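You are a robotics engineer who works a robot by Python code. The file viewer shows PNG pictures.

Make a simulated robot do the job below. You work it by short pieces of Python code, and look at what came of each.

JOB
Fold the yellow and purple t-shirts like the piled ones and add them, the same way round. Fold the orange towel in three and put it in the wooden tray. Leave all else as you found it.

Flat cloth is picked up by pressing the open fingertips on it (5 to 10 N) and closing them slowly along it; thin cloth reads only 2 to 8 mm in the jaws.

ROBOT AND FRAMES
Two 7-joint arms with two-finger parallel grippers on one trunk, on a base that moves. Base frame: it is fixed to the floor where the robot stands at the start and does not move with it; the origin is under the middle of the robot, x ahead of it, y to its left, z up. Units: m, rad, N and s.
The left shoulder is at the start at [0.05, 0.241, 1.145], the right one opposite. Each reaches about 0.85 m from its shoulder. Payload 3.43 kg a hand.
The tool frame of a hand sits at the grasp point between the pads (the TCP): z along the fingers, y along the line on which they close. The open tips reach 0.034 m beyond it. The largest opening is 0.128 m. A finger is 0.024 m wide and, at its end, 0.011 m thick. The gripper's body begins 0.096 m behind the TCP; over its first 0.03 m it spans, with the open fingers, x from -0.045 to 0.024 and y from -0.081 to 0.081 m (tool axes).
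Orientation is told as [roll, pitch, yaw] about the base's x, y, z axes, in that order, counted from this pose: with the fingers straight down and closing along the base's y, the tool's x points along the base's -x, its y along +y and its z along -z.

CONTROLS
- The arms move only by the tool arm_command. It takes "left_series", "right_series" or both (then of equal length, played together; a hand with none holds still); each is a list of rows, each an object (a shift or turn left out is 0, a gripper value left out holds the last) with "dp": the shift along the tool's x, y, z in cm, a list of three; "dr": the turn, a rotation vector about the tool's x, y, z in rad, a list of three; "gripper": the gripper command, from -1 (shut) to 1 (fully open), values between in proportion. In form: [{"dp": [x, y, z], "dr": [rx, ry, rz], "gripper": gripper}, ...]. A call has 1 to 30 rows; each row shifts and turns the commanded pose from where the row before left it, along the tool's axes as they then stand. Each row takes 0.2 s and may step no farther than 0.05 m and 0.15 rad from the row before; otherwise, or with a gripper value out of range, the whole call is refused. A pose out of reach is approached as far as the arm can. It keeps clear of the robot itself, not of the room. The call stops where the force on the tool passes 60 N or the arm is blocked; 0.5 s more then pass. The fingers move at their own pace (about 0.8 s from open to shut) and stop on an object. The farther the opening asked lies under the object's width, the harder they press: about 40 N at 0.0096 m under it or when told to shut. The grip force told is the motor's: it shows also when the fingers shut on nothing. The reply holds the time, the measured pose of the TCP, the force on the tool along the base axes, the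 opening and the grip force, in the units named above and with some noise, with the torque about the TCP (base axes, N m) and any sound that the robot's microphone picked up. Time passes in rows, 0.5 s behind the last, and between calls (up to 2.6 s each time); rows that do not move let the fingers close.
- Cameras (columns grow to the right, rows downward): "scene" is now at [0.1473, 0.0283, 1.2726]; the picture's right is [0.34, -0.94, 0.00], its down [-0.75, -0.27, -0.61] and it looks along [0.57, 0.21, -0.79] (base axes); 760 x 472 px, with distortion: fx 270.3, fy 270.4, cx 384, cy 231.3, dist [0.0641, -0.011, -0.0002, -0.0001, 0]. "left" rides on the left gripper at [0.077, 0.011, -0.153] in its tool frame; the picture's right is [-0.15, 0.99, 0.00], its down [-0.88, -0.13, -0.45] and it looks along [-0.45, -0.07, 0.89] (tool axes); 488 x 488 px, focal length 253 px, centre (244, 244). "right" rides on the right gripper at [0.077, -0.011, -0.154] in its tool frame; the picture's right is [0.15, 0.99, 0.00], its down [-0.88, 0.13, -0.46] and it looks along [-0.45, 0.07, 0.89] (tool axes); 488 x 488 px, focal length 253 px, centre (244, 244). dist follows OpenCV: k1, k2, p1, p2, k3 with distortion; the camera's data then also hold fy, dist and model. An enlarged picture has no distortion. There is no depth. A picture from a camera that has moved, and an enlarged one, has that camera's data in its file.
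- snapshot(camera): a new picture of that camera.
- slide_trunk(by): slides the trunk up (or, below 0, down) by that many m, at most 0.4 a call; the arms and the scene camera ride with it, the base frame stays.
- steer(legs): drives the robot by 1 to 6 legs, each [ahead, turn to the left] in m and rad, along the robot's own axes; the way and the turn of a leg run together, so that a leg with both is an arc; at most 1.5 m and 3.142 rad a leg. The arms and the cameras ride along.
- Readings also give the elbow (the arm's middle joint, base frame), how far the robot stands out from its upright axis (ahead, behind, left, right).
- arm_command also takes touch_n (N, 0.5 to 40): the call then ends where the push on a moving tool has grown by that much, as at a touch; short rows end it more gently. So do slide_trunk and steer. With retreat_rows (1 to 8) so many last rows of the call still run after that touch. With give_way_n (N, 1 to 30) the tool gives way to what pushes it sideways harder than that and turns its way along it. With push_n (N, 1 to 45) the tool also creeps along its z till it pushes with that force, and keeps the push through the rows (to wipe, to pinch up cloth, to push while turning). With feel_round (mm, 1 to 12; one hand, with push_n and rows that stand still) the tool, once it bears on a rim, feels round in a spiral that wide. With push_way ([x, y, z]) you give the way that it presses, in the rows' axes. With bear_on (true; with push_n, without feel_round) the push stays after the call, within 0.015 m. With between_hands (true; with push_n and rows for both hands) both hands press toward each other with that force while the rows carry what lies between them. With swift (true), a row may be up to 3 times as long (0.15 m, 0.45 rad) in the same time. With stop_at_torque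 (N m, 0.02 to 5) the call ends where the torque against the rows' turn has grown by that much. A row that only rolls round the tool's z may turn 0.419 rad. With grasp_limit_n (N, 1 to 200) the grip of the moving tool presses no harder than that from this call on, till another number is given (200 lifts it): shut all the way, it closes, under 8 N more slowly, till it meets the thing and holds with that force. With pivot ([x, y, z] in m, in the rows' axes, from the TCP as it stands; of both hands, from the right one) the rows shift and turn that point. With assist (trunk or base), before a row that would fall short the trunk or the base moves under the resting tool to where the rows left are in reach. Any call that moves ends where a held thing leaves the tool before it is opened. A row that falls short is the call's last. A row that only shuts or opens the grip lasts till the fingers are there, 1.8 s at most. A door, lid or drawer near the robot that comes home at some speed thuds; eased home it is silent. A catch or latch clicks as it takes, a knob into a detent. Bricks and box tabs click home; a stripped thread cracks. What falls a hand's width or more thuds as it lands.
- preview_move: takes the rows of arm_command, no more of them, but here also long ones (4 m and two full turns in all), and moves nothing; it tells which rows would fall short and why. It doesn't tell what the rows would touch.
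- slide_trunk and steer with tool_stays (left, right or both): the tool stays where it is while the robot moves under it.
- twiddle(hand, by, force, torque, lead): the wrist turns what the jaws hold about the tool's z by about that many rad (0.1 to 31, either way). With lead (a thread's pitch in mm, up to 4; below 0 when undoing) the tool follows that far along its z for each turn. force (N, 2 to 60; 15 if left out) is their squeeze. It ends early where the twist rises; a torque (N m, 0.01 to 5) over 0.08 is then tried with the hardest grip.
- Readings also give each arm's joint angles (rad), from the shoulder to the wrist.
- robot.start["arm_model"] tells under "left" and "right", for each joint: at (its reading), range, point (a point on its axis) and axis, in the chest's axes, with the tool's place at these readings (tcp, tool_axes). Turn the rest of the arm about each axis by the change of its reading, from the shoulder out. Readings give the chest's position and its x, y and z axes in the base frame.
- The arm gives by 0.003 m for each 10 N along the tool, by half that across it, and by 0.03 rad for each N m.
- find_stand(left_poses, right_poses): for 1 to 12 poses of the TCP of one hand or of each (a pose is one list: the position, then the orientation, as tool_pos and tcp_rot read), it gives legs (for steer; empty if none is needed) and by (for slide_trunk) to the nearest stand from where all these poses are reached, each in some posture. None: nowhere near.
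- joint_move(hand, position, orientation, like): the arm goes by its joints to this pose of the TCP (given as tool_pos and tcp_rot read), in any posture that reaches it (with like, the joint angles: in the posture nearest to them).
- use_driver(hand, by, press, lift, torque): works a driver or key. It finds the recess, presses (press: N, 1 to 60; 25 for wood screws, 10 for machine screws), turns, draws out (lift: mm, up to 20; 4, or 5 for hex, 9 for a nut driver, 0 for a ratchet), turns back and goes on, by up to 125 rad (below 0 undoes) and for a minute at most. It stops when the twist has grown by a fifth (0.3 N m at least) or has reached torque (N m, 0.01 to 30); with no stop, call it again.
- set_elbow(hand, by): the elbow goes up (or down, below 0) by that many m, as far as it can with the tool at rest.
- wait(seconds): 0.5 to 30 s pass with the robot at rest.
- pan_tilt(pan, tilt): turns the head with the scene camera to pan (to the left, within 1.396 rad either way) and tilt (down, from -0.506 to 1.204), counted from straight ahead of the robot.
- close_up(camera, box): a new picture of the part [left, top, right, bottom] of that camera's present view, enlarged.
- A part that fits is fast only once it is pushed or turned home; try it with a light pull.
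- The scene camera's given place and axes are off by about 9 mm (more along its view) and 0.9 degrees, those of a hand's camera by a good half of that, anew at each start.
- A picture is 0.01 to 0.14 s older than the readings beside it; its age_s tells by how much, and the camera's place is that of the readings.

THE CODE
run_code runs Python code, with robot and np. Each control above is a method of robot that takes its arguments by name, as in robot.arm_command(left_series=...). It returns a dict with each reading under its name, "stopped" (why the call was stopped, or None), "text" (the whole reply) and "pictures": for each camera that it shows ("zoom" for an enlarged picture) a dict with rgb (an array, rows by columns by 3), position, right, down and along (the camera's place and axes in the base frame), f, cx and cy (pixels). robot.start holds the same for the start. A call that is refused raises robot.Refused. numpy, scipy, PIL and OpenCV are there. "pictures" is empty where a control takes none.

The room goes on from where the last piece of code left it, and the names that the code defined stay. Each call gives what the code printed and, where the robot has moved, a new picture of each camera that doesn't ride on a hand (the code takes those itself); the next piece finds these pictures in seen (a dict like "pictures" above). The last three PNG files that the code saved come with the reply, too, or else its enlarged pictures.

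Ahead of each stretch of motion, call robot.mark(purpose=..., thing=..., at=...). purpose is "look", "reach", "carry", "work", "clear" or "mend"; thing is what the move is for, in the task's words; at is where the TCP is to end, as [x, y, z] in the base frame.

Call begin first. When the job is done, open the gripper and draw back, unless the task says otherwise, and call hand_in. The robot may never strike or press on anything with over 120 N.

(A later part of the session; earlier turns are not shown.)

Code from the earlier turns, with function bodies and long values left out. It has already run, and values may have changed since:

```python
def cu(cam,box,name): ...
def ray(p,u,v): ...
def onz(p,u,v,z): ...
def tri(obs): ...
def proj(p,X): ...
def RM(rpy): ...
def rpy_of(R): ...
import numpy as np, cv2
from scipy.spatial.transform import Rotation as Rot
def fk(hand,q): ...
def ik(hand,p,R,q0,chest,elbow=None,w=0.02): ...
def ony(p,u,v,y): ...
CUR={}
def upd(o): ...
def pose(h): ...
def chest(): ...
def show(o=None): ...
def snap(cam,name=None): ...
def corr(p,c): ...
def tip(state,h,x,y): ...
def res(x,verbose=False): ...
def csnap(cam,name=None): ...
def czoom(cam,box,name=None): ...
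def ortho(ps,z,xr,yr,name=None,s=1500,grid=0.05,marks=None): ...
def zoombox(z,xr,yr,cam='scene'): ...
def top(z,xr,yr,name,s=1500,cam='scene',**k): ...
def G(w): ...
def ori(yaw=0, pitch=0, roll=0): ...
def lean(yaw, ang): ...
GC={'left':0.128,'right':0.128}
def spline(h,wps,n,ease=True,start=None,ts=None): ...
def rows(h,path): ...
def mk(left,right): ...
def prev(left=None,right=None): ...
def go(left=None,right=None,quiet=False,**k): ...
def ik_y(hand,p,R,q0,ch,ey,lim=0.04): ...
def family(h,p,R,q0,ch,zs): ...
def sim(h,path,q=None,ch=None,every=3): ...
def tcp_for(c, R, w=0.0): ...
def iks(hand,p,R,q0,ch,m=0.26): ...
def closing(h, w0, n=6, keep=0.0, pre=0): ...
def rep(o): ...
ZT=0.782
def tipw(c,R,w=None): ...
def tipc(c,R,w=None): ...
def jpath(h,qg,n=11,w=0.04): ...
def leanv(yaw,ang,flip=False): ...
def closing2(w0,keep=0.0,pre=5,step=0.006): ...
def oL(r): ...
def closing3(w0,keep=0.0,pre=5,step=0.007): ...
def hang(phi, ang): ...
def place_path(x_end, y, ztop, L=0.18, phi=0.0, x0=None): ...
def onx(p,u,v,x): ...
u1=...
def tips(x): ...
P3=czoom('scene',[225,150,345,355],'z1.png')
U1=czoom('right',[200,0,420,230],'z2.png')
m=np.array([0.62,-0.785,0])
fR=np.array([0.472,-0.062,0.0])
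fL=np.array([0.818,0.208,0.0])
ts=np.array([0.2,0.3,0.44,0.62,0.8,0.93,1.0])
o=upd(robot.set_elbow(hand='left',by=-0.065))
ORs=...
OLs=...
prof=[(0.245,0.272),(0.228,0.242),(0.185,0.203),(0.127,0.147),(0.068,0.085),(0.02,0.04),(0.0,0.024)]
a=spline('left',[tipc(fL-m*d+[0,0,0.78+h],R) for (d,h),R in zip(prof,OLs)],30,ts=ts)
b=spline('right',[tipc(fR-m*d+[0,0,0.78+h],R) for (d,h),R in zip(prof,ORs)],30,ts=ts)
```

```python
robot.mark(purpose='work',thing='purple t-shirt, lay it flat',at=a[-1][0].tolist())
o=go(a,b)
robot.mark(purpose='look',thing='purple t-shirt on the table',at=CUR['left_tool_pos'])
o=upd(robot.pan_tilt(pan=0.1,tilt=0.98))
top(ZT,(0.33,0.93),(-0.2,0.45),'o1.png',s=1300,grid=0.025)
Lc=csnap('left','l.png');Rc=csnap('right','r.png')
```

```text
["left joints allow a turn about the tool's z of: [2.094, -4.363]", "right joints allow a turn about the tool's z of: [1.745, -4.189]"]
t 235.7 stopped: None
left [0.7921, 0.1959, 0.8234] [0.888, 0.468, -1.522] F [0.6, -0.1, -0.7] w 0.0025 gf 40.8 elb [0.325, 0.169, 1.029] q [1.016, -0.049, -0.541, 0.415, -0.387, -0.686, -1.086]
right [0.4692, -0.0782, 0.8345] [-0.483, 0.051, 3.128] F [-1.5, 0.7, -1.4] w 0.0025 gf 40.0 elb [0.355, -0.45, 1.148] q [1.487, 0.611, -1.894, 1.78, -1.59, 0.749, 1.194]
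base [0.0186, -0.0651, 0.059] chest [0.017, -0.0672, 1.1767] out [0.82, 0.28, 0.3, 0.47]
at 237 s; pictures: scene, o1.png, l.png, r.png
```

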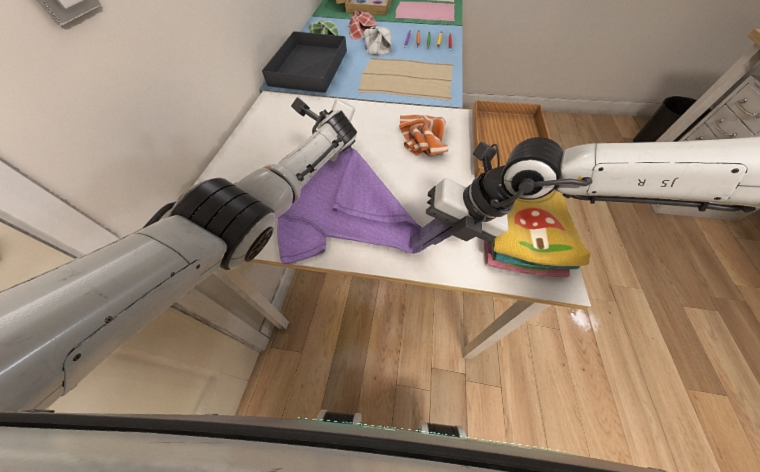

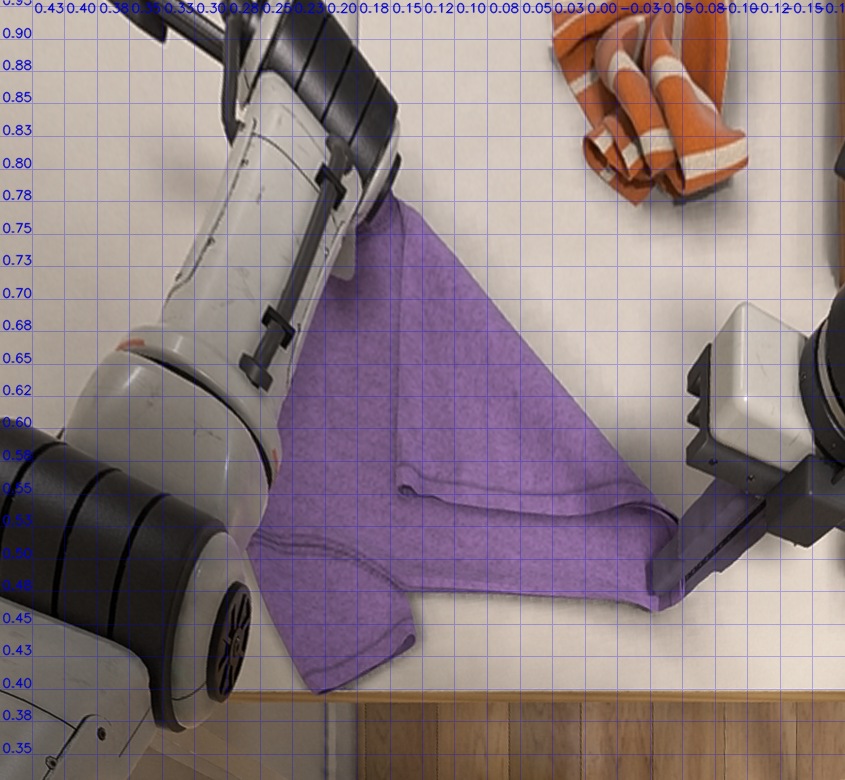

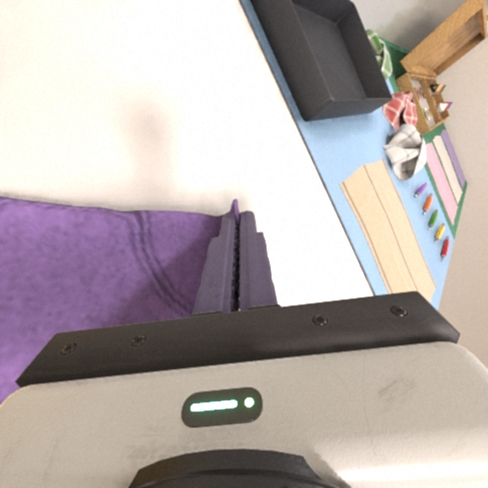

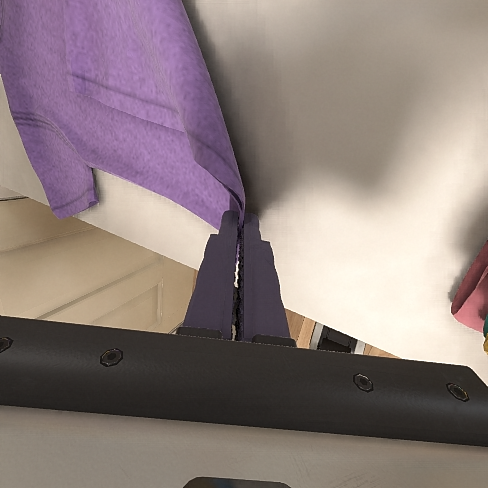

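```python
show()
import inspect
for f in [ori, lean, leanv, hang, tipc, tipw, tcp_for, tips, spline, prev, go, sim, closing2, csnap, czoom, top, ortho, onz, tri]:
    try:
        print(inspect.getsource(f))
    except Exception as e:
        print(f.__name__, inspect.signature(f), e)
```

```text
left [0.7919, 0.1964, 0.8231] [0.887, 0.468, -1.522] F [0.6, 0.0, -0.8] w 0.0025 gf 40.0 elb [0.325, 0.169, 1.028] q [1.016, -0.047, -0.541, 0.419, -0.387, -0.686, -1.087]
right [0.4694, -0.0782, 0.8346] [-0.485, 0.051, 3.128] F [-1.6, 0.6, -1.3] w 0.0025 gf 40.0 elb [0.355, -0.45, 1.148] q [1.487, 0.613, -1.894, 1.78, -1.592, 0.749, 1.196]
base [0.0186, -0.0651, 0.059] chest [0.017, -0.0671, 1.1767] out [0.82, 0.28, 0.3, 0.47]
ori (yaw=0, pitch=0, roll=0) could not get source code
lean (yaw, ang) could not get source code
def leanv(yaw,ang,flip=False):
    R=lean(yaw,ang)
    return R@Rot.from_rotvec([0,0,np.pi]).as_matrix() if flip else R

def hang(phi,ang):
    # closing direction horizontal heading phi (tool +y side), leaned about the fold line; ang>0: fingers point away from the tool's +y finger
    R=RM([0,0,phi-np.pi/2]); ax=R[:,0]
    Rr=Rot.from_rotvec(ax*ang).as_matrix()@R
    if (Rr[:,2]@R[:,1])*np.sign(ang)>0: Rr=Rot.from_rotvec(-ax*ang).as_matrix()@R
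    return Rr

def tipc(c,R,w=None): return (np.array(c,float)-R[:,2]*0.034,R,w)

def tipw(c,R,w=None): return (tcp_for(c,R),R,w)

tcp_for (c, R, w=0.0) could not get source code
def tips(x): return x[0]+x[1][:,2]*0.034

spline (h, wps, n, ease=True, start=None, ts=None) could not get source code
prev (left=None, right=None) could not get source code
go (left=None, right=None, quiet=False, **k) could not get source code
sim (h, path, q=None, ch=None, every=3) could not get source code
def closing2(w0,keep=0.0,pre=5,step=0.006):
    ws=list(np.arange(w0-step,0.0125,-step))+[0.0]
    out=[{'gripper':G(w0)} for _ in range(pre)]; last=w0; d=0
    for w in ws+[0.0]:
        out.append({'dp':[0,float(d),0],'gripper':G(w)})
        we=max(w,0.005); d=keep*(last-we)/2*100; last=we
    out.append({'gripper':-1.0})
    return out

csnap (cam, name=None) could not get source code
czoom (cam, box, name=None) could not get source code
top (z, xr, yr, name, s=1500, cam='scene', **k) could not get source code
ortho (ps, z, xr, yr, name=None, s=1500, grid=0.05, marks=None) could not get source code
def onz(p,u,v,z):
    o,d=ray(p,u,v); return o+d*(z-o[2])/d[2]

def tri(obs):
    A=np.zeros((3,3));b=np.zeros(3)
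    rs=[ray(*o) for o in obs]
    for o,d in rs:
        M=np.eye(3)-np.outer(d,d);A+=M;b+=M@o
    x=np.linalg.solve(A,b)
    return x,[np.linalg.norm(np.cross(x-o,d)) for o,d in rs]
at 237 s; pictures: none, as the robot has not moved
```

```python
p=csnap('scene','s.png')
top(0.785,(0.35,1.05),(-0.42,0.52),'t.png',s=1100,grid=0.05)
pr=csnap('right','r.png')
```

```text
at 237 s; pictures: s.png, t.png, r.png
```

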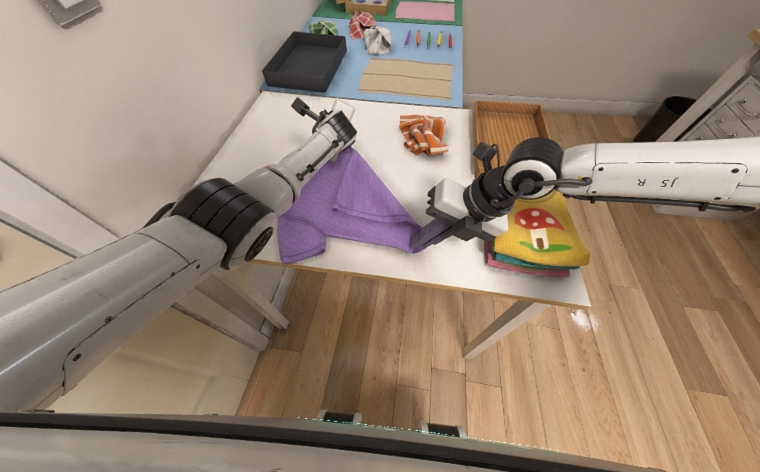

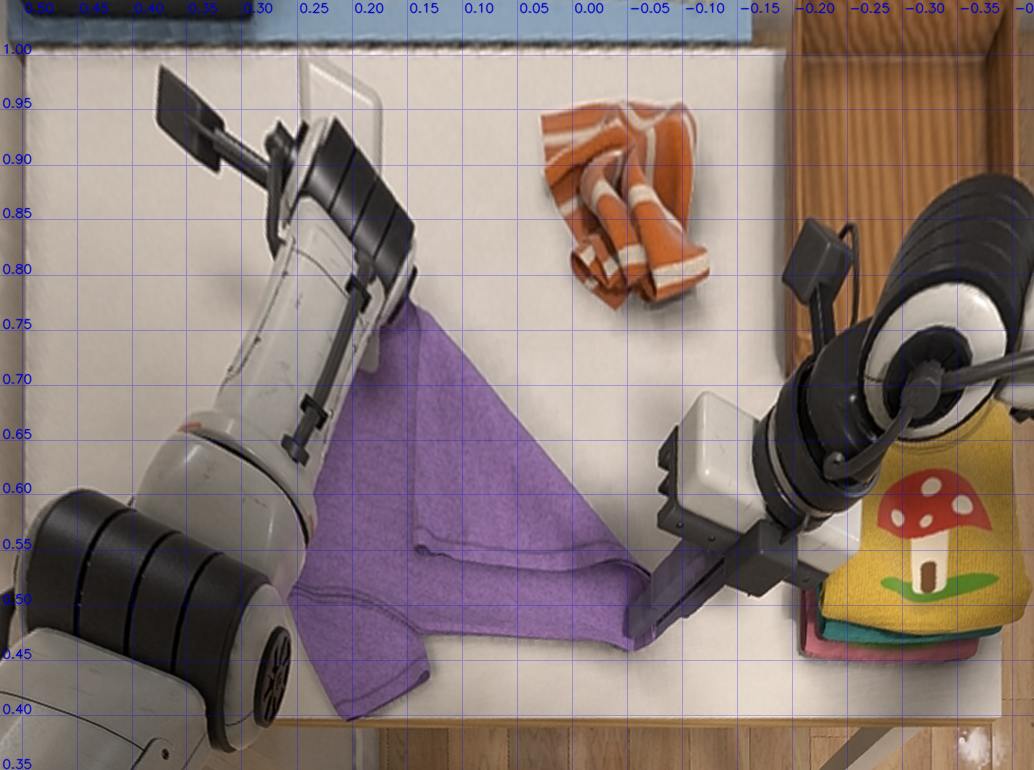

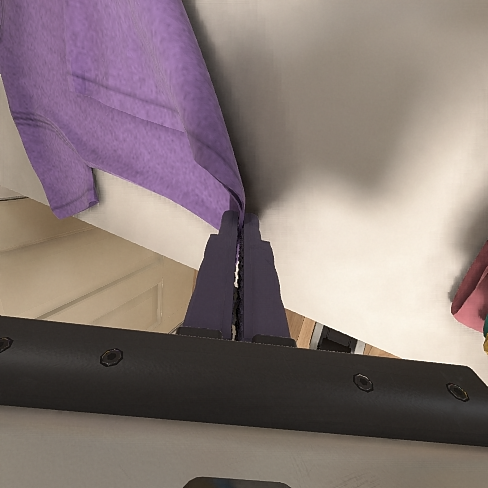

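```python
z=czoom('scene',[270,130,450,280],'z.png')
z2=czoom('right',[0,0,300,300],'z2.png')
pl=csnap('left','l.png')
```

```text
at 237 s; pictures: z.png, z2.png, l.png
```

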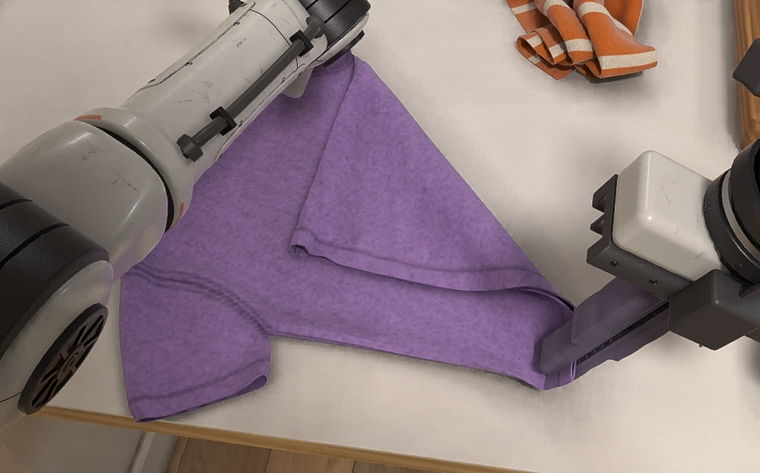

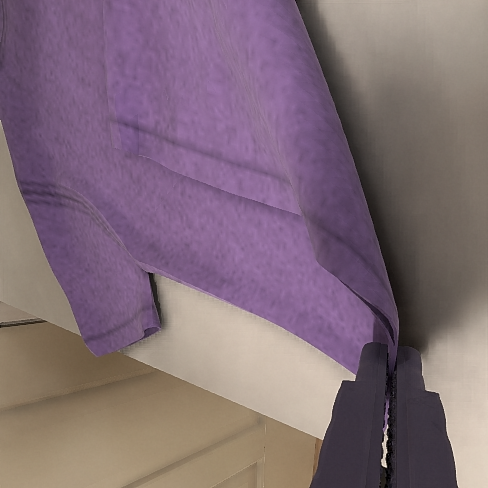

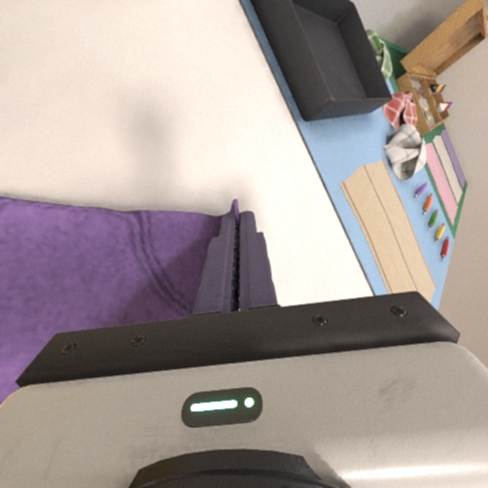

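```python
np.set_printoptions(precision=3,suppress=True)
print('lean(-pi,0.4)\n',lean(-np.pi,0.4)); print('lean(0.7,0.4)\n',lean(0.7,0.4)); print('leanv(0.7,0.4,True)\n',leanv(0.7,0.4,True))
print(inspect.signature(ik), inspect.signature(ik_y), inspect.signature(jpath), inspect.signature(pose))
print(pose('left'),pose('right'))
am=robot.start['arm_model']
for h in ['left','right']:
    print(h,[np.round(j['range'],2).tolist() for j in am[h]['joints']] if 'joints' in am[h] else am[h].keys())
TL=np.array([0.818,0.208,0.804])
for yaw in [-1.75,-1.4,-2.1]:
  for roll in [-0.15,-0.3]:
    R=ori(yaw,-0.92,roll)
    path=spline('left',[tipc(TL,R,0.0)],10)
    print(yaw,roll,R[:,2],R[:,1],prev(left=path)[:200])
    sim('left',path,every=10)
```

```text
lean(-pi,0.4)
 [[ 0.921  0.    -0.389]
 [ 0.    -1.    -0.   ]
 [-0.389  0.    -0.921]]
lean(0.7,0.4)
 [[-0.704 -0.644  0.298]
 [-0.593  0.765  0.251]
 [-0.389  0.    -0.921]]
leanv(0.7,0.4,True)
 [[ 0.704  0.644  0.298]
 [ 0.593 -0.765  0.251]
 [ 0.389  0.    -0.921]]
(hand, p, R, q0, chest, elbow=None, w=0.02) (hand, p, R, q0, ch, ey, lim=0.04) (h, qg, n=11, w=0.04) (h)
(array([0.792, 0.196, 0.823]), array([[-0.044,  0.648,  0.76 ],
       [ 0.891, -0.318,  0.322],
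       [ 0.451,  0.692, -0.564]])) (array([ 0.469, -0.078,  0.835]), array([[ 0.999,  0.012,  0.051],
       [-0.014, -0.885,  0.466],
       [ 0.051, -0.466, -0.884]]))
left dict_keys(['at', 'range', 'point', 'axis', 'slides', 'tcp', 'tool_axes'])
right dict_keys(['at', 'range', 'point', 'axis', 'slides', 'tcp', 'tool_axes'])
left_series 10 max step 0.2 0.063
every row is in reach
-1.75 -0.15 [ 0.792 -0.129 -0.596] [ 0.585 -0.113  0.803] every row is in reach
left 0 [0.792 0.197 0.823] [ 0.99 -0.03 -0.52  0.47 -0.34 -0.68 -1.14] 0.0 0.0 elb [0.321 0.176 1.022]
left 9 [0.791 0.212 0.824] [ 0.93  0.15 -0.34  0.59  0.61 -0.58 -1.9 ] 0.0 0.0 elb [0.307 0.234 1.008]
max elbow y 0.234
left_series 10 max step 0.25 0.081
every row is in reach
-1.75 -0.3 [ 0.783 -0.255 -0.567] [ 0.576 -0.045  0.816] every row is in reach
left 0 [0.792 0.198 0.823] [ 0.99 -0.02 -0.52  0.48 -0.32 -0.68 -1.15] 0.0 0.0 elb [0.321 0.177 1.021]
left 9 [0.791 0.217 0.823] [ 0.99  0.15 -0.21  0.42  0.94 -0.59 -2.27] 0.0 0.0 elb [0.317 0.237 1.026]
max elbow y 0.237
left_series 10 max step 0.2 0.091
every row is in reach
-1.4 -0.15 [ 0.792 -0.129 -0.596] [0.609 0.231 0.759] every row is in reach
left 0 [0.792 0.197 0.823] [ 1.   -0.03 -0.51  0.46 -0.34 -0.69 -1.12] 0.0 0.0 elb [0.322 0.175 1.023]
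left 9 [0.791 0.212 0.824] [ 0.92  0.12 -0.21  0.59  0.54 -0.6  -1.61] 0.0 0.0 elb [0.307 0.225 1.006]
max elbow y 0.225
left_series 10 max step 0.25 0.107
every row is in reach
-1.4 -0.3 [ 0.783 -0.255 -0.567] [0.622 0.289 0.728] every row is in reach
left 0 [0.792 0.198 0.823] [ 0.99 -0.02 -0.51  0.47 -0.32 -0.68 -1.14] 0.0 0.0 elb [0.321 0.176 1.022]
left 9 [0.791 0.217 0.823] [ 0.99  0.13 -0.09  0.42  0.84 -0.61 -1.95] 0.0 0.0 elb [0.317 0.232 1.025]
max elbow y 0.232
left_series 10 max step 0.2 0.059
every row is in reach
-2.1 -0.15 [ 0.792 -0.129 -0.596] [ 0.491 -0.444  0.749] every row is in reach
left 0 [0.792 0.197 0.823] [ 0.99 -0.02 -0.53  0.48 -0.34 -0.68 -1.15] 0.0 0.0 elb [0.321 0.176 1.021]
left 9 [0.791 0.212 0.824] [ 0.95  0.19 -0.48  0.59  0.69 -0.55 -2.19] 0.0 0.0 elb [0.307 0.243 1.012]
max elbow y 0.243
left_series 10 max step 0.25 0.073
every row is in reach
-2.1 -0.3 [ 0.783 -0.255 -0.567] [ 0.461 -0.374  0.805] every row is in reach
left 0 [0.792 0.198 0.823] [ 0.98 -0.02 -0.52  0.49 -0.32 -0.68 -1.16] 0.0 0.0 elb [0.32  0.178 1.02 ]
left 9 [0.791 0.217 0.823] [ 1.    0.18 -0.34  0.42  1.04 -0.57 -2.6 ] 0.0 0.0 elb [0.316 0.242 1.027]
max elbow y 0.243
at 237 s; pictures: scene
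```

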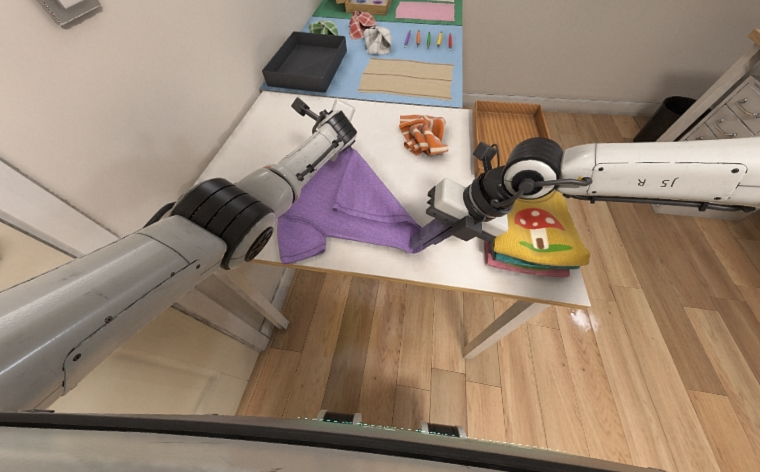

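```python
print(am['left']['range'],am['right']['range'])
for nm,(u,v) in {'corner':(290,248),'hem mid':(430,287),'seam mid':(325,150),'armpit far':(356,57),'near armpit':(270,335)}.items():
    print(nm,onz(z,u,v,0.787))
print('right cam', onz(z2,108,147,0.787), onz(z2,140,157,0.787), onz(z2,104,60,0.787))
def ornt(xh,lh,ang):
    # tool x heading xh, fingers leaning toward heading lh by ang
    R0=RM([0,0,xh+np.pi]); ax=np.array([np.sin(lh),-np.cos(lh),0])
    return Rot.from_rotvec(ax*ang).as_matrix()@R0
print(ornt(0.7,0.7,0.4))
qr=np.array(CUR['right']['joints']) if 'right' in CUR and 'joints' in CUR['right'] else None
print(CUR.keys())
```

```text
[[-1.15192, 2.96706], [-0.40143, 2.56563], [-2.56563, 2.56563], [0.03491, 2.51327], [-2.86234, 2.86234], [-2.00713, 2.00713], [-3.00197, 3.00197]] [[-1.15192, 2.96706], [-0.40143, 2.56563], [-2.56563, 2.56563], [0.03491, 2.51327], [-2.86234, 2.86234], [-2.00713, 2.00713], [-3.00197, 3.00197]]
corner [0.549 0.142 0.787]
hem mid [0.529 0.032 0.787]
seam mid [0.652 0.14  0.787]
armpit far [0.769 0.139 0.787]
near armpit [0.471 0.136 0.787]
right cam [0.546 0.161 0.787] [0.544 0.131 0.787] [0.59  0.156 0.787]
[[ 0.704  0.644  0.298]
 [ 0.593 -0.765  0.251]
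 [ 0.389  0.    -0.921]]
dict_keys(['stopped', 'time_s', 'left_tool_pos', 'left_tcp_rot', 'left_ft_force', 'left_wrist_torque', 'left_grip_width', 'left_gripper_force', 'left_joint angles', 'left_elbow', 'right_tool_pos', 'right_tcp_rot', 'right_ft_force', 'right_wrist_torque', 'right_grip_width', 'right_gripper_force', 'right_joint angles', 'right_elbow', 'trunk travel left (down, up)', 'robot x, y, heading', 'stands out', 'chest position', 'chest axes', 'head pan, tilt', 'arm_model', "left joints allow a turn about the tool's z of", "right joints allow a turn about the tool's z of", 'the left forearm leant on something, up to 10 N', 'left_mean force', 'right_mean force'])
at 237 s; pictures: none, as the robot has not moved
```

```python
p0,R0=pose('right')
t0=tips((p0,R0)); print(t0)
PC=np.array([0.574,0.112,0.782])
RPi=ornt(0.70,0.70,0.40)
a1=tipc(t0+[0,0,-0.010],R0,0.0)
rel=spline('right',[a1],2)+[(a1[0],a1[1],0.024)]*3
a2=tipc(t0+[0,-0.018,0.012],R0,0.026)
a3=tipc([0.50,-0.03,0.87],ornt(0.25,1.3,0.45),0.036)
a4=tipc([0.560,0.085,0.85],ornt(0.6,0.8,0.42),0.036)
a5=tipw(PC+[0,0,0.010],RPi,0.036)
app=spline('right',[a2,a3,a4,a5],15,start=(a1[0],a1[1],0.024))
pathR=rel+app
# unfold
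u1=tipc([0.590,0.090,0.825],ornt(0.85,0.7,0.40),0.0)
u2=tipc([0.655,0.020,0.845],ornt(1.45,0.6,0.42),0.0)
u3=tipc([0.722,-0.038,0.812],ornt(2.1,0.4,0.50),0.0)
unf=spline('right',[u1,u2,u3],18,start=a5)
sim('right',pathR+unf,every=3)
print(prev(right=pathR))
```

```text
[ 0.471 -0.062  0.805]
Traceback (most recent call last):
  File "code115", line 11, in <module>
    app=spline('right',[a2,a3,a4,a5],15,start=(a1[0],a1[1],0.024))
ValueError: too many values to unpack (expected 2)
at 237 s; pictures: none, as the robot has not moved
```

```python
app=spline('right',[a2,a3,a4,a5],15,start=a1[:2])
print([r[2] for r in app],[r[2] for r in rel])
pathR=rel+app
u1=tipc([0.590,0.090,0.825],ornt(0.85,0.7,0.40),0.0)
u2=tipc([0.655,0.020,0.845],ornt(1.45,0.6,0.42),0.0)
u3=tipc([0.722,-0.038,0.812],ornt(2.1,0.4,0.50),0.0)
unf=spline('right',[u1,u2,u3],18,start=a5[:2])
sim('right',pathR+unf,every=3)
print(prev(right=pathR))
```

```text
[np.float64(0.011408773856135037), np.float64(0.026017943534854194), np.float64(0.028298250685543057), np.float64(0.03087743304530279), np.float64(0.03368907390100653), np.float64(0.036), np.float64(0.036), np.float64(0.036), np.float64(0.036), np.float64(0.036), np.float64(0.036), np.float64(0.036), np.float64(0.036), np.float64(0.036), np.float64(0.036)] [np.float64(0.0), np.float64(0.0), 0.024, 0.024, 0.024]
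right 0 [ 0.469 -0.078  0.83 ] [ 1.48  0.61 -1.9   1.77 -1.6   0.74  1.19] 0.0 0.0 elb [ 0.355 -0.45   1.145]
right 3 [ 0.469 -0.078  0.825] [ 1.47  0.61 -1.9   1.77 -1.6   0.73  1.19] 0.0 0.0 elb [ 0.355 -0.449  1.143]
right 6 [ 0.469 -0.096  0.847] [ 1.51  0.67 -1.89  1.82 -1.56  0.77  1.16] 0.0 0.0 elb [ 0.346 -0.467  1.155]
right 9 [ 0.488 -0.06   0.896] [ 1.61  0.55 -1.84  1.78 -1.56  0.86  1.08] 0.0 0.0 elb [ 0.364 -0.434  1.183]
right 12 [0.519 0.007 0.897] [ 1.63  0.29 -1.85  1.57 -1.63  0.9   0.99] 0.0 0.0 elb [ 0.388 -0.354  1.19 ]
right 15 [0.55  0.074 0.882] [ 1.61  0.01 -1.89  1.28 -1.69  0.92  0.83] 0.0 0.0 elb [ 0.39  -0.269  1.182]
right 18 [0.569 0.105 0.841] [ 1.5  -0.17 -1.92  0.98 -1.68  0.91  0.64] 0.0 0.0 elb [ 0.378 -0.216  1.148]
right 21 [0.577 0.089 0.851] [ 1.53 -0.12 -1.91  1.02 -1.66  0.92  0.5 ] 0.0 0.0 elb [ 0.383 -0.229  1.157]
right 24 [0.596 0.056 0.866] [ 1.57 -0.03 -1.91  1.08 -1.64  0.93  0.23] 0.0 0.0 elb [ 0.389 -0.256  1.169]
right 27 [0.628 0.026 0.875] [ 1.57  0.01 -1.9   1.03 -1.61  0.93 -0.16] 0.0 0.0 elb [ 0.391 -0.271  1.17 ]
right 30 [ 0.659 -0.003  0.874] [ 1.56  0.04 -1.9   0.96 -1.6   0.91 -0.54] 0.0 0.0 elb [ 0.391 -0.279  1.166]
right 33 [ 0.685 -0.026  0.862] [ 1.53  0.05 -1.92  0.89 -1.62  0.86 -0.86] 0.0 0.0 elb [ 0.391 -0.281  1.157]
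right 36 [ 0.703 -0.041  0.846] [ 1.49  0.04 -1.93  0.81 -1.64  0.81 -1.1 ] 0.0 0.0 elb [ 0.39  -0.28   1.144]
right 37 [ 0.707 -0.044  0.842] [ 1.48  0.04 -1.93  0.79 -1.64  0.8  -1.16] 0.0 0.0 elb [ 0.39  -0.279  1.141]
max elbow y -0.204
right_series 20 max step 2.82 0.087
right hand would fall short: row 16, 17, 18, 19, 20 (row 16: the arm would meet the other arm; short by 0.007 m and 0.017 rad; the last pose is in reach with the trunk moved by -0.25 m; with assist the robot looks for a place from which the rows are in reach)
right hand would fall short: row 16, 17, 18, 19, 20 (row 16: the arm would meet the other arm; short by 0.007 m and 0.017 rad; the last pose is in reach with the trunk moved by -0.25 m; with assist the robot looks for a place from which the rows are in reach)
at 237 s; pictures: scene
```

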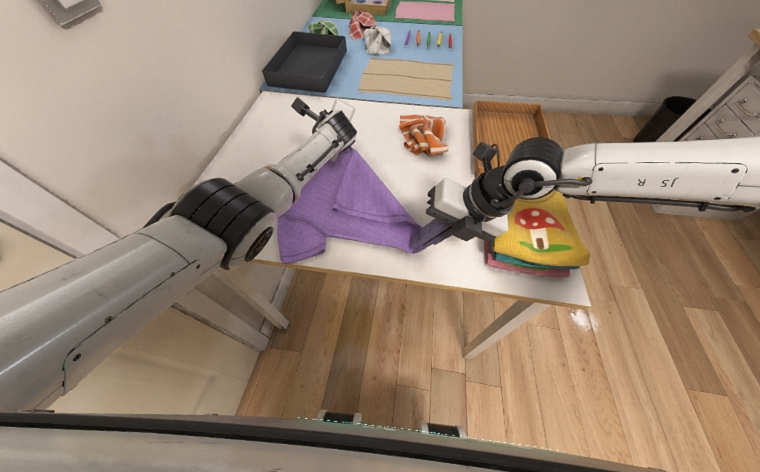

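```python
app=[(r[0],r[1],max(r[2],0.026)) for r in app]
pathR=rel+app
RL1=ori(-1.5,-0.92,-0.3)
pathL=spline('left',[tipc([0.816,0.208,0.804],RL1,0.0)],14)
pathL=pathL+[pathL[-1]]*(len(pathR)-len(pathL))
t=prev(left=pathL,right=pathR)
sim('left',pathL,every=5)
if 'every row' in t:
    robot.mark(purpose='reach',thing='purple t-shirt, far hem corner',at=a5[0].tolist())
    o=go(left=pathL,right=pathR)
    pr=csnap('right','r.png')
    z=czoom('scene',[270,130,450,280],'z.png')
```

```text
left_series 20 max step 0.18 0.071
right_series 20 max step 2.82 0.087
every row is in reach
left 0 [0.792 0.197 0.823] [ 1.   -0.03 -0.52  0.46 -0.34 -0.69 -1.12] 0.0 0.0 elb [0.322 0.174 1.024]
left 5 [0.791 0.205 0.823] [ 0.93  0.07 -0.39  0.63  0.07 -0.64 -1.4 ] 0.0 0.0 elb [0.309 0.207 1.006]
left 10 [0.79  0.213 0.823] [ 0.93  0.14 -0.24  0.57  0.64 -0.6  -1.8 ] 0.0 0.0 elb [0.308 0.23  1.009]
left 15 [0.789 0.217 0.823] [ 0.97  0.14 -0.14  0.46  0.86 -0.61 -2.02] 0.0 0.0 elb [0.314 0.235 1.02 ]
left 19 [0.789 0.217 0.823] [ 0.97  0.14 -0.14  0.46  0.86 -0.61 -2.02] 0.0 0.0 elb [0.314 0.235 1.02 ]
max elbow y 0.235
["left joints allow a turn about the tool's z of: [1.047, -5.411]", "right joints allow a turn about the tool's z of: [2.443, -3.491]"]
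t 241.8 stopped: None
left [0.7896, 0.2164, 0.8239] [0.937, -0.312, -1.663] F [1.4, 0.1, -0.9] w 0.0025 gf 39.8 elb [0.312, 0.237, 1.015] q [0.963, 0.152, -0.164, 0.483, 0.869, -0.618, -1.998]
right [0.5725, 0.1111, 0.8267] [0.005, 0.394, -2.437] F [-0.3, 0.6, -1.4] w 0.0355 gf 0.0 elb [0.373, -0.202, 1.136] q [1.466, -0.215, -1.92, 0.895, -1.672, 0.911, 0.574]
base [0.0186, -0.0651, 0.059] chest [0.017, -0.0671, 1.1741] out [0.82, 0.28, 0.38, 0.3]
at 242 s; pictures: scene, r.png, z.png
```

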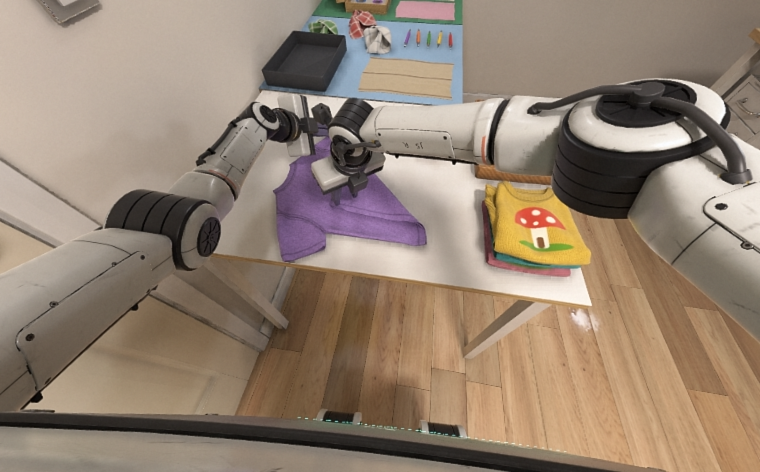

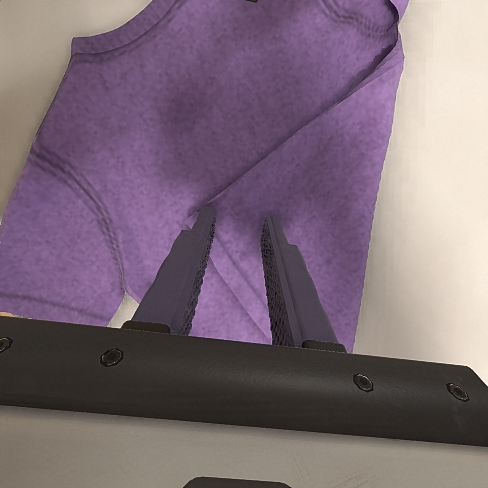

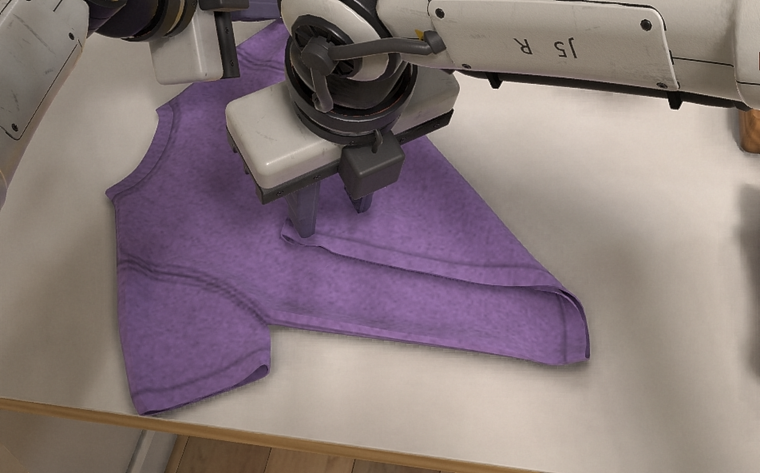

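```python
R=pose('right')[1]
robot.mark(purpose='reach',thing='purple t-shirt, far hem corner',at=(a5[0]-[0,0,0.01]).tolist())
o=robot.arm_command(right_series=closing2(0.036,0.0,pre=6),push_n=7.5,push_way=(R.T@[0,0,-1]).tolist()); GC['right']=0.0
upd(o); show()
pr=csnap('right','r.png')
z=czoom('scene',[270,130,450,280],'z.png')
```

```text
left [0.7893, 0.2164, 0.8245] [0.937, -0.312, -1.663] F [1.4, -0.1, -0.9] w 0.0025 gf 40.1 elb [0.312, 0.237, 1.015] q [0.963, 0.152, -0.164, 0.483, 0.869, -0.618, -1.998]
right [0.5727, 0.1112, 0.8206] [0.0, 0.401, -2.443] F [-1.5, 0.4, 7.3] w 0.0022 gf 16.8 elb [0.372, -0.202, 1.132] q [1.452, -0.215, -1.923, 0.887, -1.681, 0.895, 0.579]
base [0.0186, -0.0651, 0.059] chest [0.0165, -0.0672, 1.1741] out [0.82, 0.28, 0.38, 0.3]
at 250 s; pictures: scene, r.png, z.png
```

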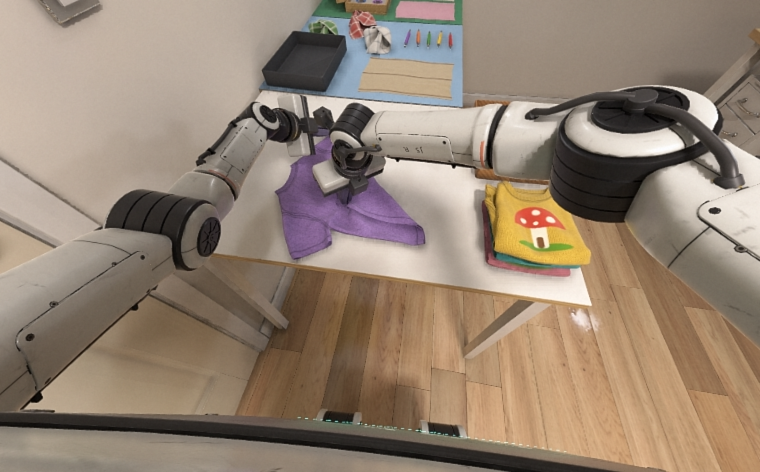

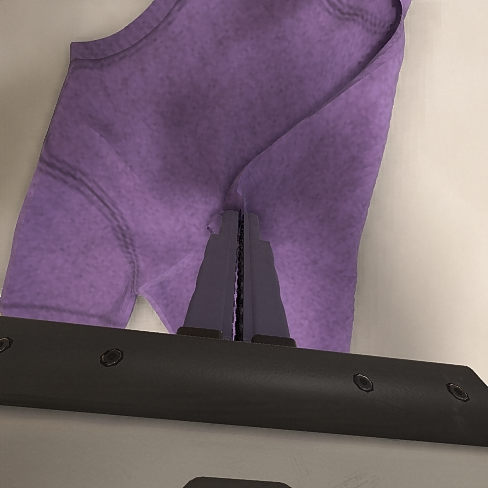

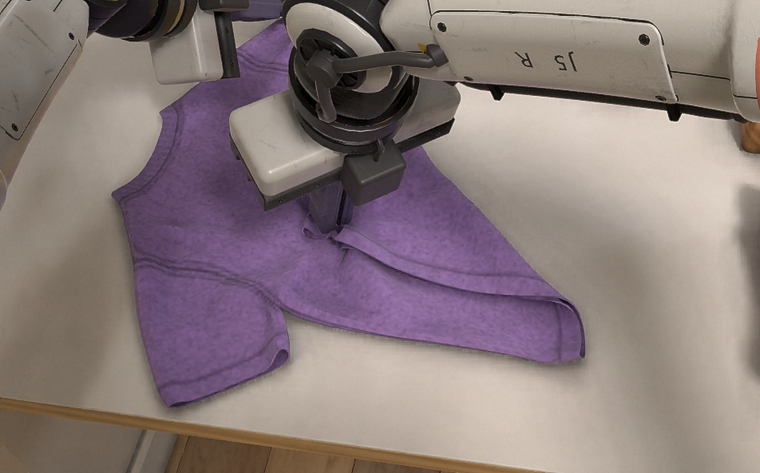

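```python
u0=tipc([0.586,0.114,0.812],ornt(0.72,0.7,0.40),0.0)
u1=tipc([0.603,0.092,0.840],ornt(0.9,0.7,0.40),0.0)
pathR=spline('right',[u0,u1],7)
robot.mark(purpose='work',thing='purple t-shirt, unfold the far hem flap',at=u3[0].tolist())
o=go(right=pathR)
pr=csnap('right','r.png')
z=czoom('scene',[270,130,450,280],'z.png')
```

```text
["right joints allow a turn about the tool's z of: [2.618, -3.316]"]
t 251.9 stopped: None
left [0.7896, 0.2166, 0.824] [0.937, -0.312, -1.663] F [1.4, -0.3, -0.9] w 0.0025 gf 40.7 elb [0.312, 0.237, 1.015] q [0.963, 0.152, -0.164, 0.483, 0.869, -0.618, -1.998]
right [0.5925, 0.084, 0.867] [0.08, 0.381, -2.224] F [-1.7, 0.0, -1.0] w 0.0022 gf 17.3 elb [0.383, -0.229, 1.159] q [1.541, -0.122, -1.869, 0.96, -1.614, 0.965, 0.311]
base [0.0186, -0.0651, 0.059] chest [0.017, -0.067, 1.1741] out [0.82, 0.28, 0.38, 0.3]
at 252 s; pictures: scene, r.png, z.png
```

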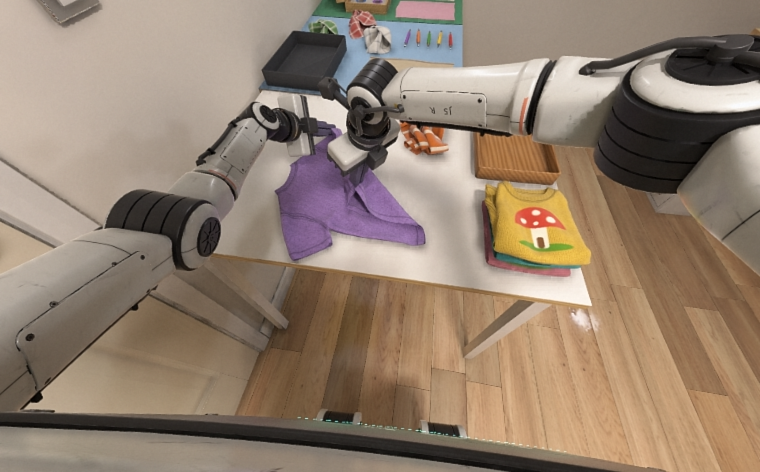

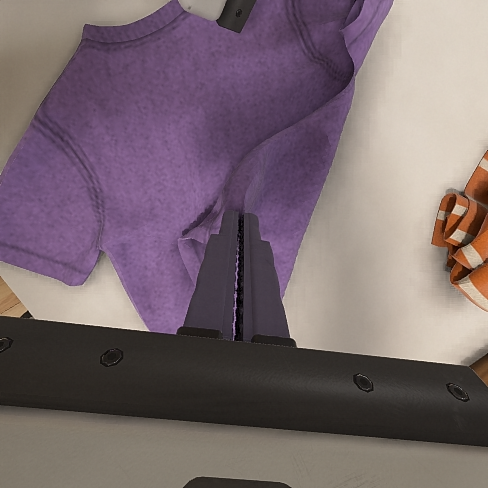

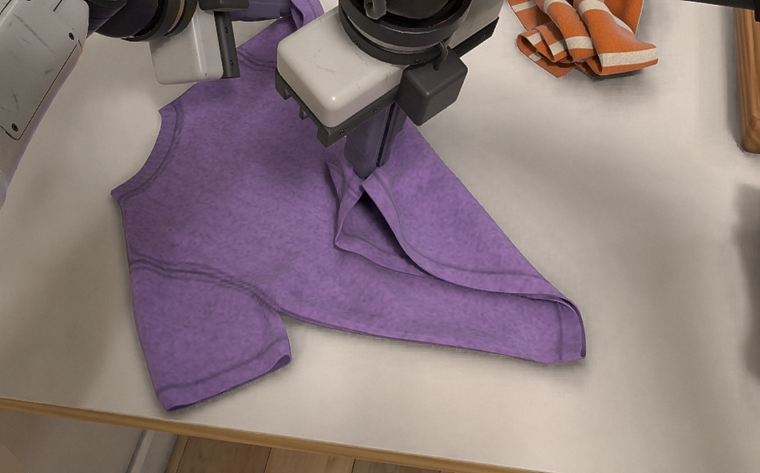

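```python
u2=tipc([0.640,0.022,0.872],ornt(1.35,0.6,0.42),0.0)
u3=tipc([0.698,-0.040,0.850],ornt(1.75,0.45,0.46),0.0)
u4=tipc([0.740,-0.060,0.812],ornt(1.95,0.35,0.52),0.0)
pathR=spline('right',[u2,u3,u4],16)
t=prev(right=pathR)
if 'every row' in t:
    o=go(right=pathR)
    pr=csnap('right','r.png')
    z=czoom('scene',[270,110,470,280],'z.png')
```

```text
right_series 16 max step 1.8 0.086
every row is in reach
["right joints allow a turn about the tool's z of: [4.014, -1.92]"]
t 256.0 stopped: None
left [0.7896, 0.2164, 0.824] [0.937, -0.312, -1.663] F [1.6, -0.5, -0.8] w 0.0025 gf 40.4 elb [0.312, 0.237, 1.015] q [0.963, 0.152, -0.164, 0.483, 0.869, -0.616, -1.998]
right [0.7244, -0.0669, 0.8413] [0.527, -0.014, -1.194] F [0.1, -0.5, 0.3] w 0.0022 gf 16.8 elb [0.39, -0.288, 1.135] q [1.466, 0.07, -1.911, 0.766, -1.669, 0.78, -1.052]
base [0.0186, -0.0651, 0.059] chest [0.017, -0.067, 1.1741] out [0.82, 0.28, 0.38, 0.32]
at 256 s; pictures: scene, r.png, z.png
```

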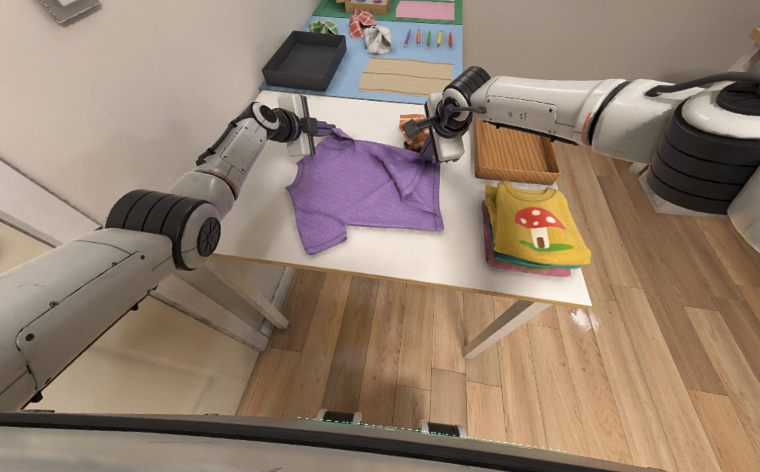

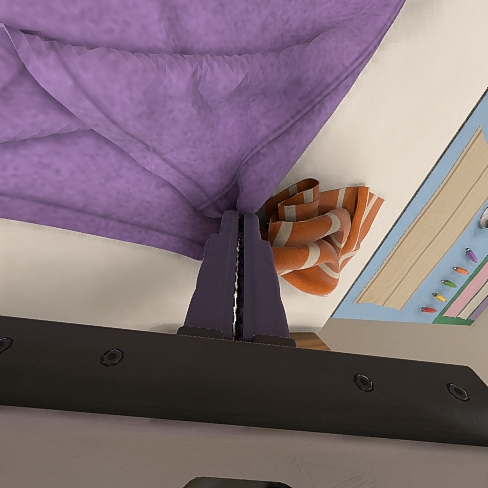

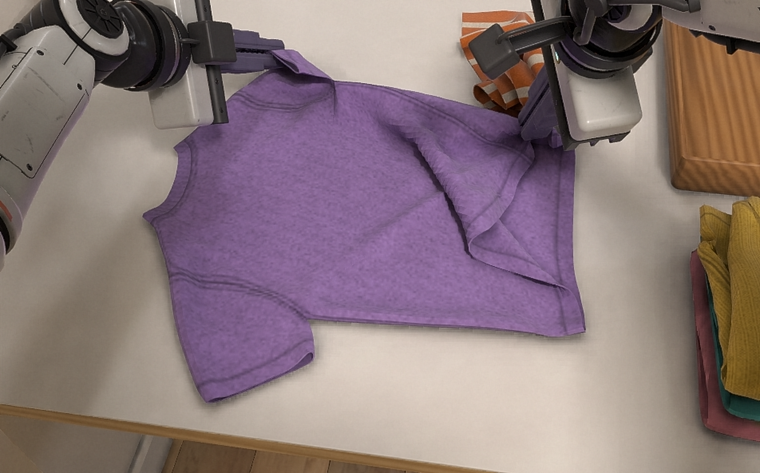

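```python
top(0.786,(0.38,0.90),(-0.2,0.36),'t.png',s=1800,grid=0.05)
z=czoom('scene',[365,135,455,235],'z.png')
z2=czoom('right',[0,0,320,320],'z2.png')
```

```text
at 256 s; pictures: t.png, z.png, z2.png
```

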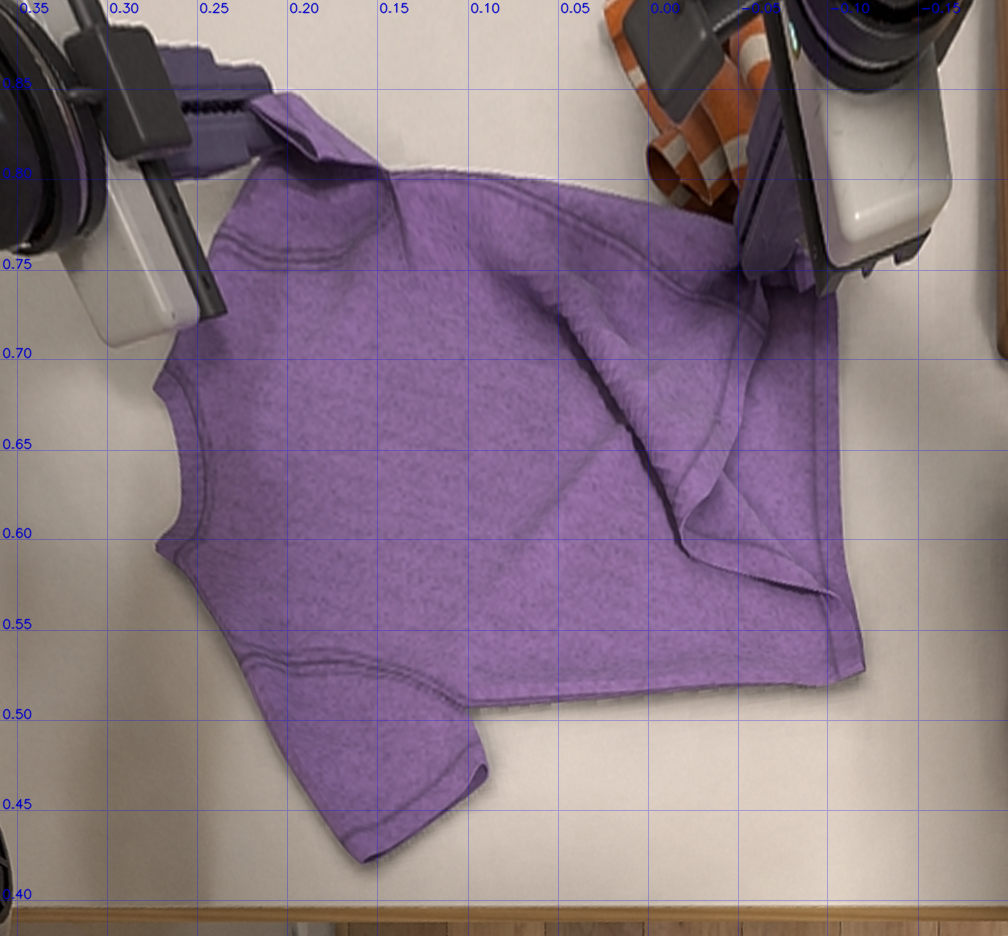

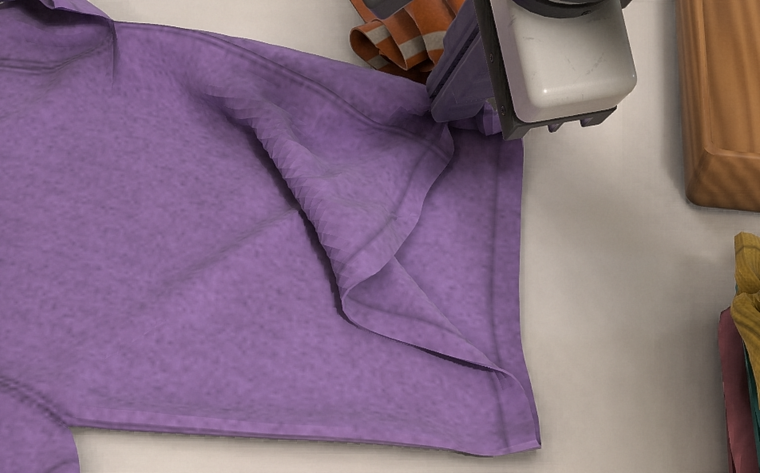

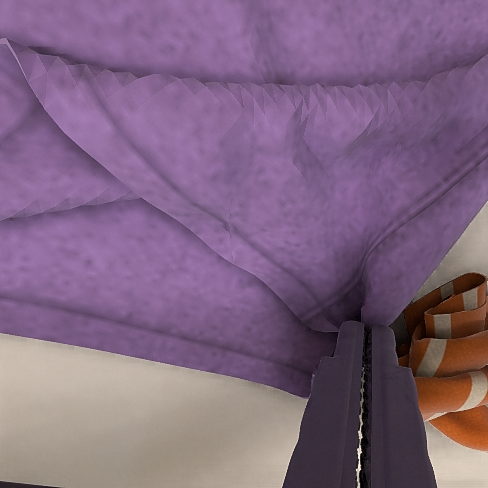

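```python
p0,R0=pose('right'); t0=tips((p0,R0)); print(t0)
b1=tipc([0.743,-0.062,0.803],R0,0.0)
rel=spline('right',[b1],2)+[(b1[0],b1[1],0.022)]*3
b2=tipc([0.738,-0.062,0.828],ornt(1.8,0.35,0.52),0.03)
RS=ornt(0.10,0.10,0.46)
b3=tipc([0.735,-0.05,0.845],ornt(0.9,0.25,0.50),0.036)
b4=tipw([0.728,-0.04,0.822],RS,0.036)
app=spline('right',[b2,b3,b4],17,start=b1[:2]); app=[(r[0],r[1],max(r[2],0.026)) for r in app]
pathR=rel+app
t=prev(right=pathR)
sim('right',pathR+spline('right',[tipw([0.728,-0.04,0.783],RS,0.036)],3,start=b4[:2]),every=4)
```

```text
[ 0.74  -0.061  0.812]
right_series 22 max step 1.3 0.134
every row is in reach
right 0 [ 0.726 -0.067  0.837] [ 1.45  0.06 -1.91  0.75 -1.66  0.78 -1.07] 0.0 0.0 elb [ 0.389 -0.286  1.131]
right 4 [ 0.727 -0.068  0.832] [ 1.44  0.05 -1.91  0.72 -1.66  0.77 -1.08] 0.0 0.0 elb [ 0.388 -0.283  1.128]
right 8 [ 0.721 -0.067  0.865] [ 1.52  0.09 -1.9   0.83 -1.68  0.83 -0.67] 0.0 0.0 elb [ 0.392 -0.294  1.15 ]
right 12 [ 0.719 -0.058  0.874] [ 1.53  0.05 -1.89  0.8  -1.69  0.89 -0.15] 0.0 0.0 elb [ 0.391 -0.282  1.154]
right 16 [ 0.72  -0.049  0.872] [ 1.51 -0.03 -1.88  0.7  -1.7   0.94  0.35] 0.0 0.0 elb [ 0.388 -0.258  1.149]
right 20 [ 0.723 -0.042  0.86 ] [ 1.46 -0.13 -1.87  0.5  -1.68  0.97  0.65] 0.0 0.0 elb [ 0.38  -0.225  1.135]
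right 24 [ 0.724 -0.04   0.819] [ 1.34 -0.3  -1.83  0.15 -1.64  0.91  0.52] 0.0 0.0 elb [ 0.356 -0.178  1.101]
max elbow y -0.178
at 256 s; pictures: scene
```

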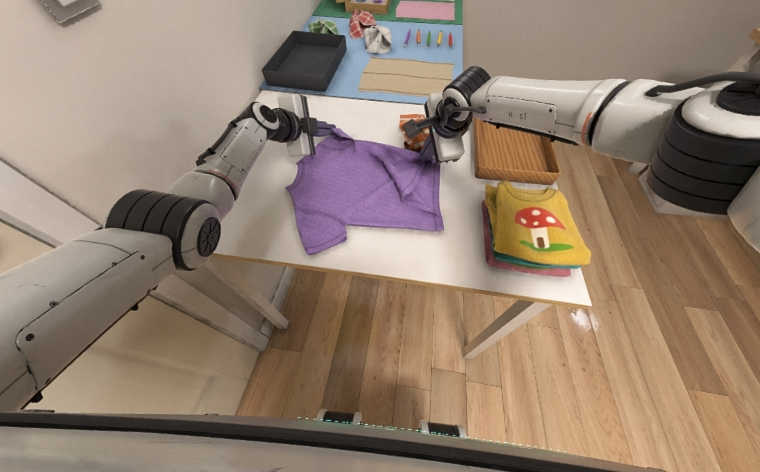

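```python
RS=ornt(0.15,0.15,0.49)
b4=tipw([0.726,-0.04,0.822],RS,0.036)
app=spline('right',[b2,b3,b4],17,start=b1[:2]); app=[(r[0],r[1],max(r[2],0.026)) for r in app]
pathR=rel+app
robot.mark(purpose='mend',thing='purple t-shirt, grip both plies at the side seam',at=b4[0].tolist())
o=go(right=pathR)
pr=csnap('right','r.png')
z=czoom('scene',[365,125,465,235],'z.png')
```

```text
["right joints allow a turn about the tool's z of: [2.269, -3.665]"]
t 261.5 stopped: None
left [0.7896, 0.2164, 0.8239] [0.937, -0.312, -1.663] F [1.5, -0.6, -0.8] w 0.0025 gf 40.1 elb [0.312, 0.237, 1.015] q [0.963, 0.152, -0.164, 0.483, 0.869, -0.616, -1.998]
right [0.7203, -0.0407, 0.8576] [-0.002, 0.49, -2.99] F [-0.2, 0.1, -2.2] w 0.0362 gf 0.2 elb [0.384, -0.243, 1.136] q [1.466, -0.077, -1.862, 0.621, -1.737, 0.934, 0.75]
base [0.0186, -0.0651, 0.059] chest [0.017, -0.0671, 1.1741] out [0.82, 0.28, 0.38, 0.3]
at 262 s; pictures: scene, r.png, z.png
```

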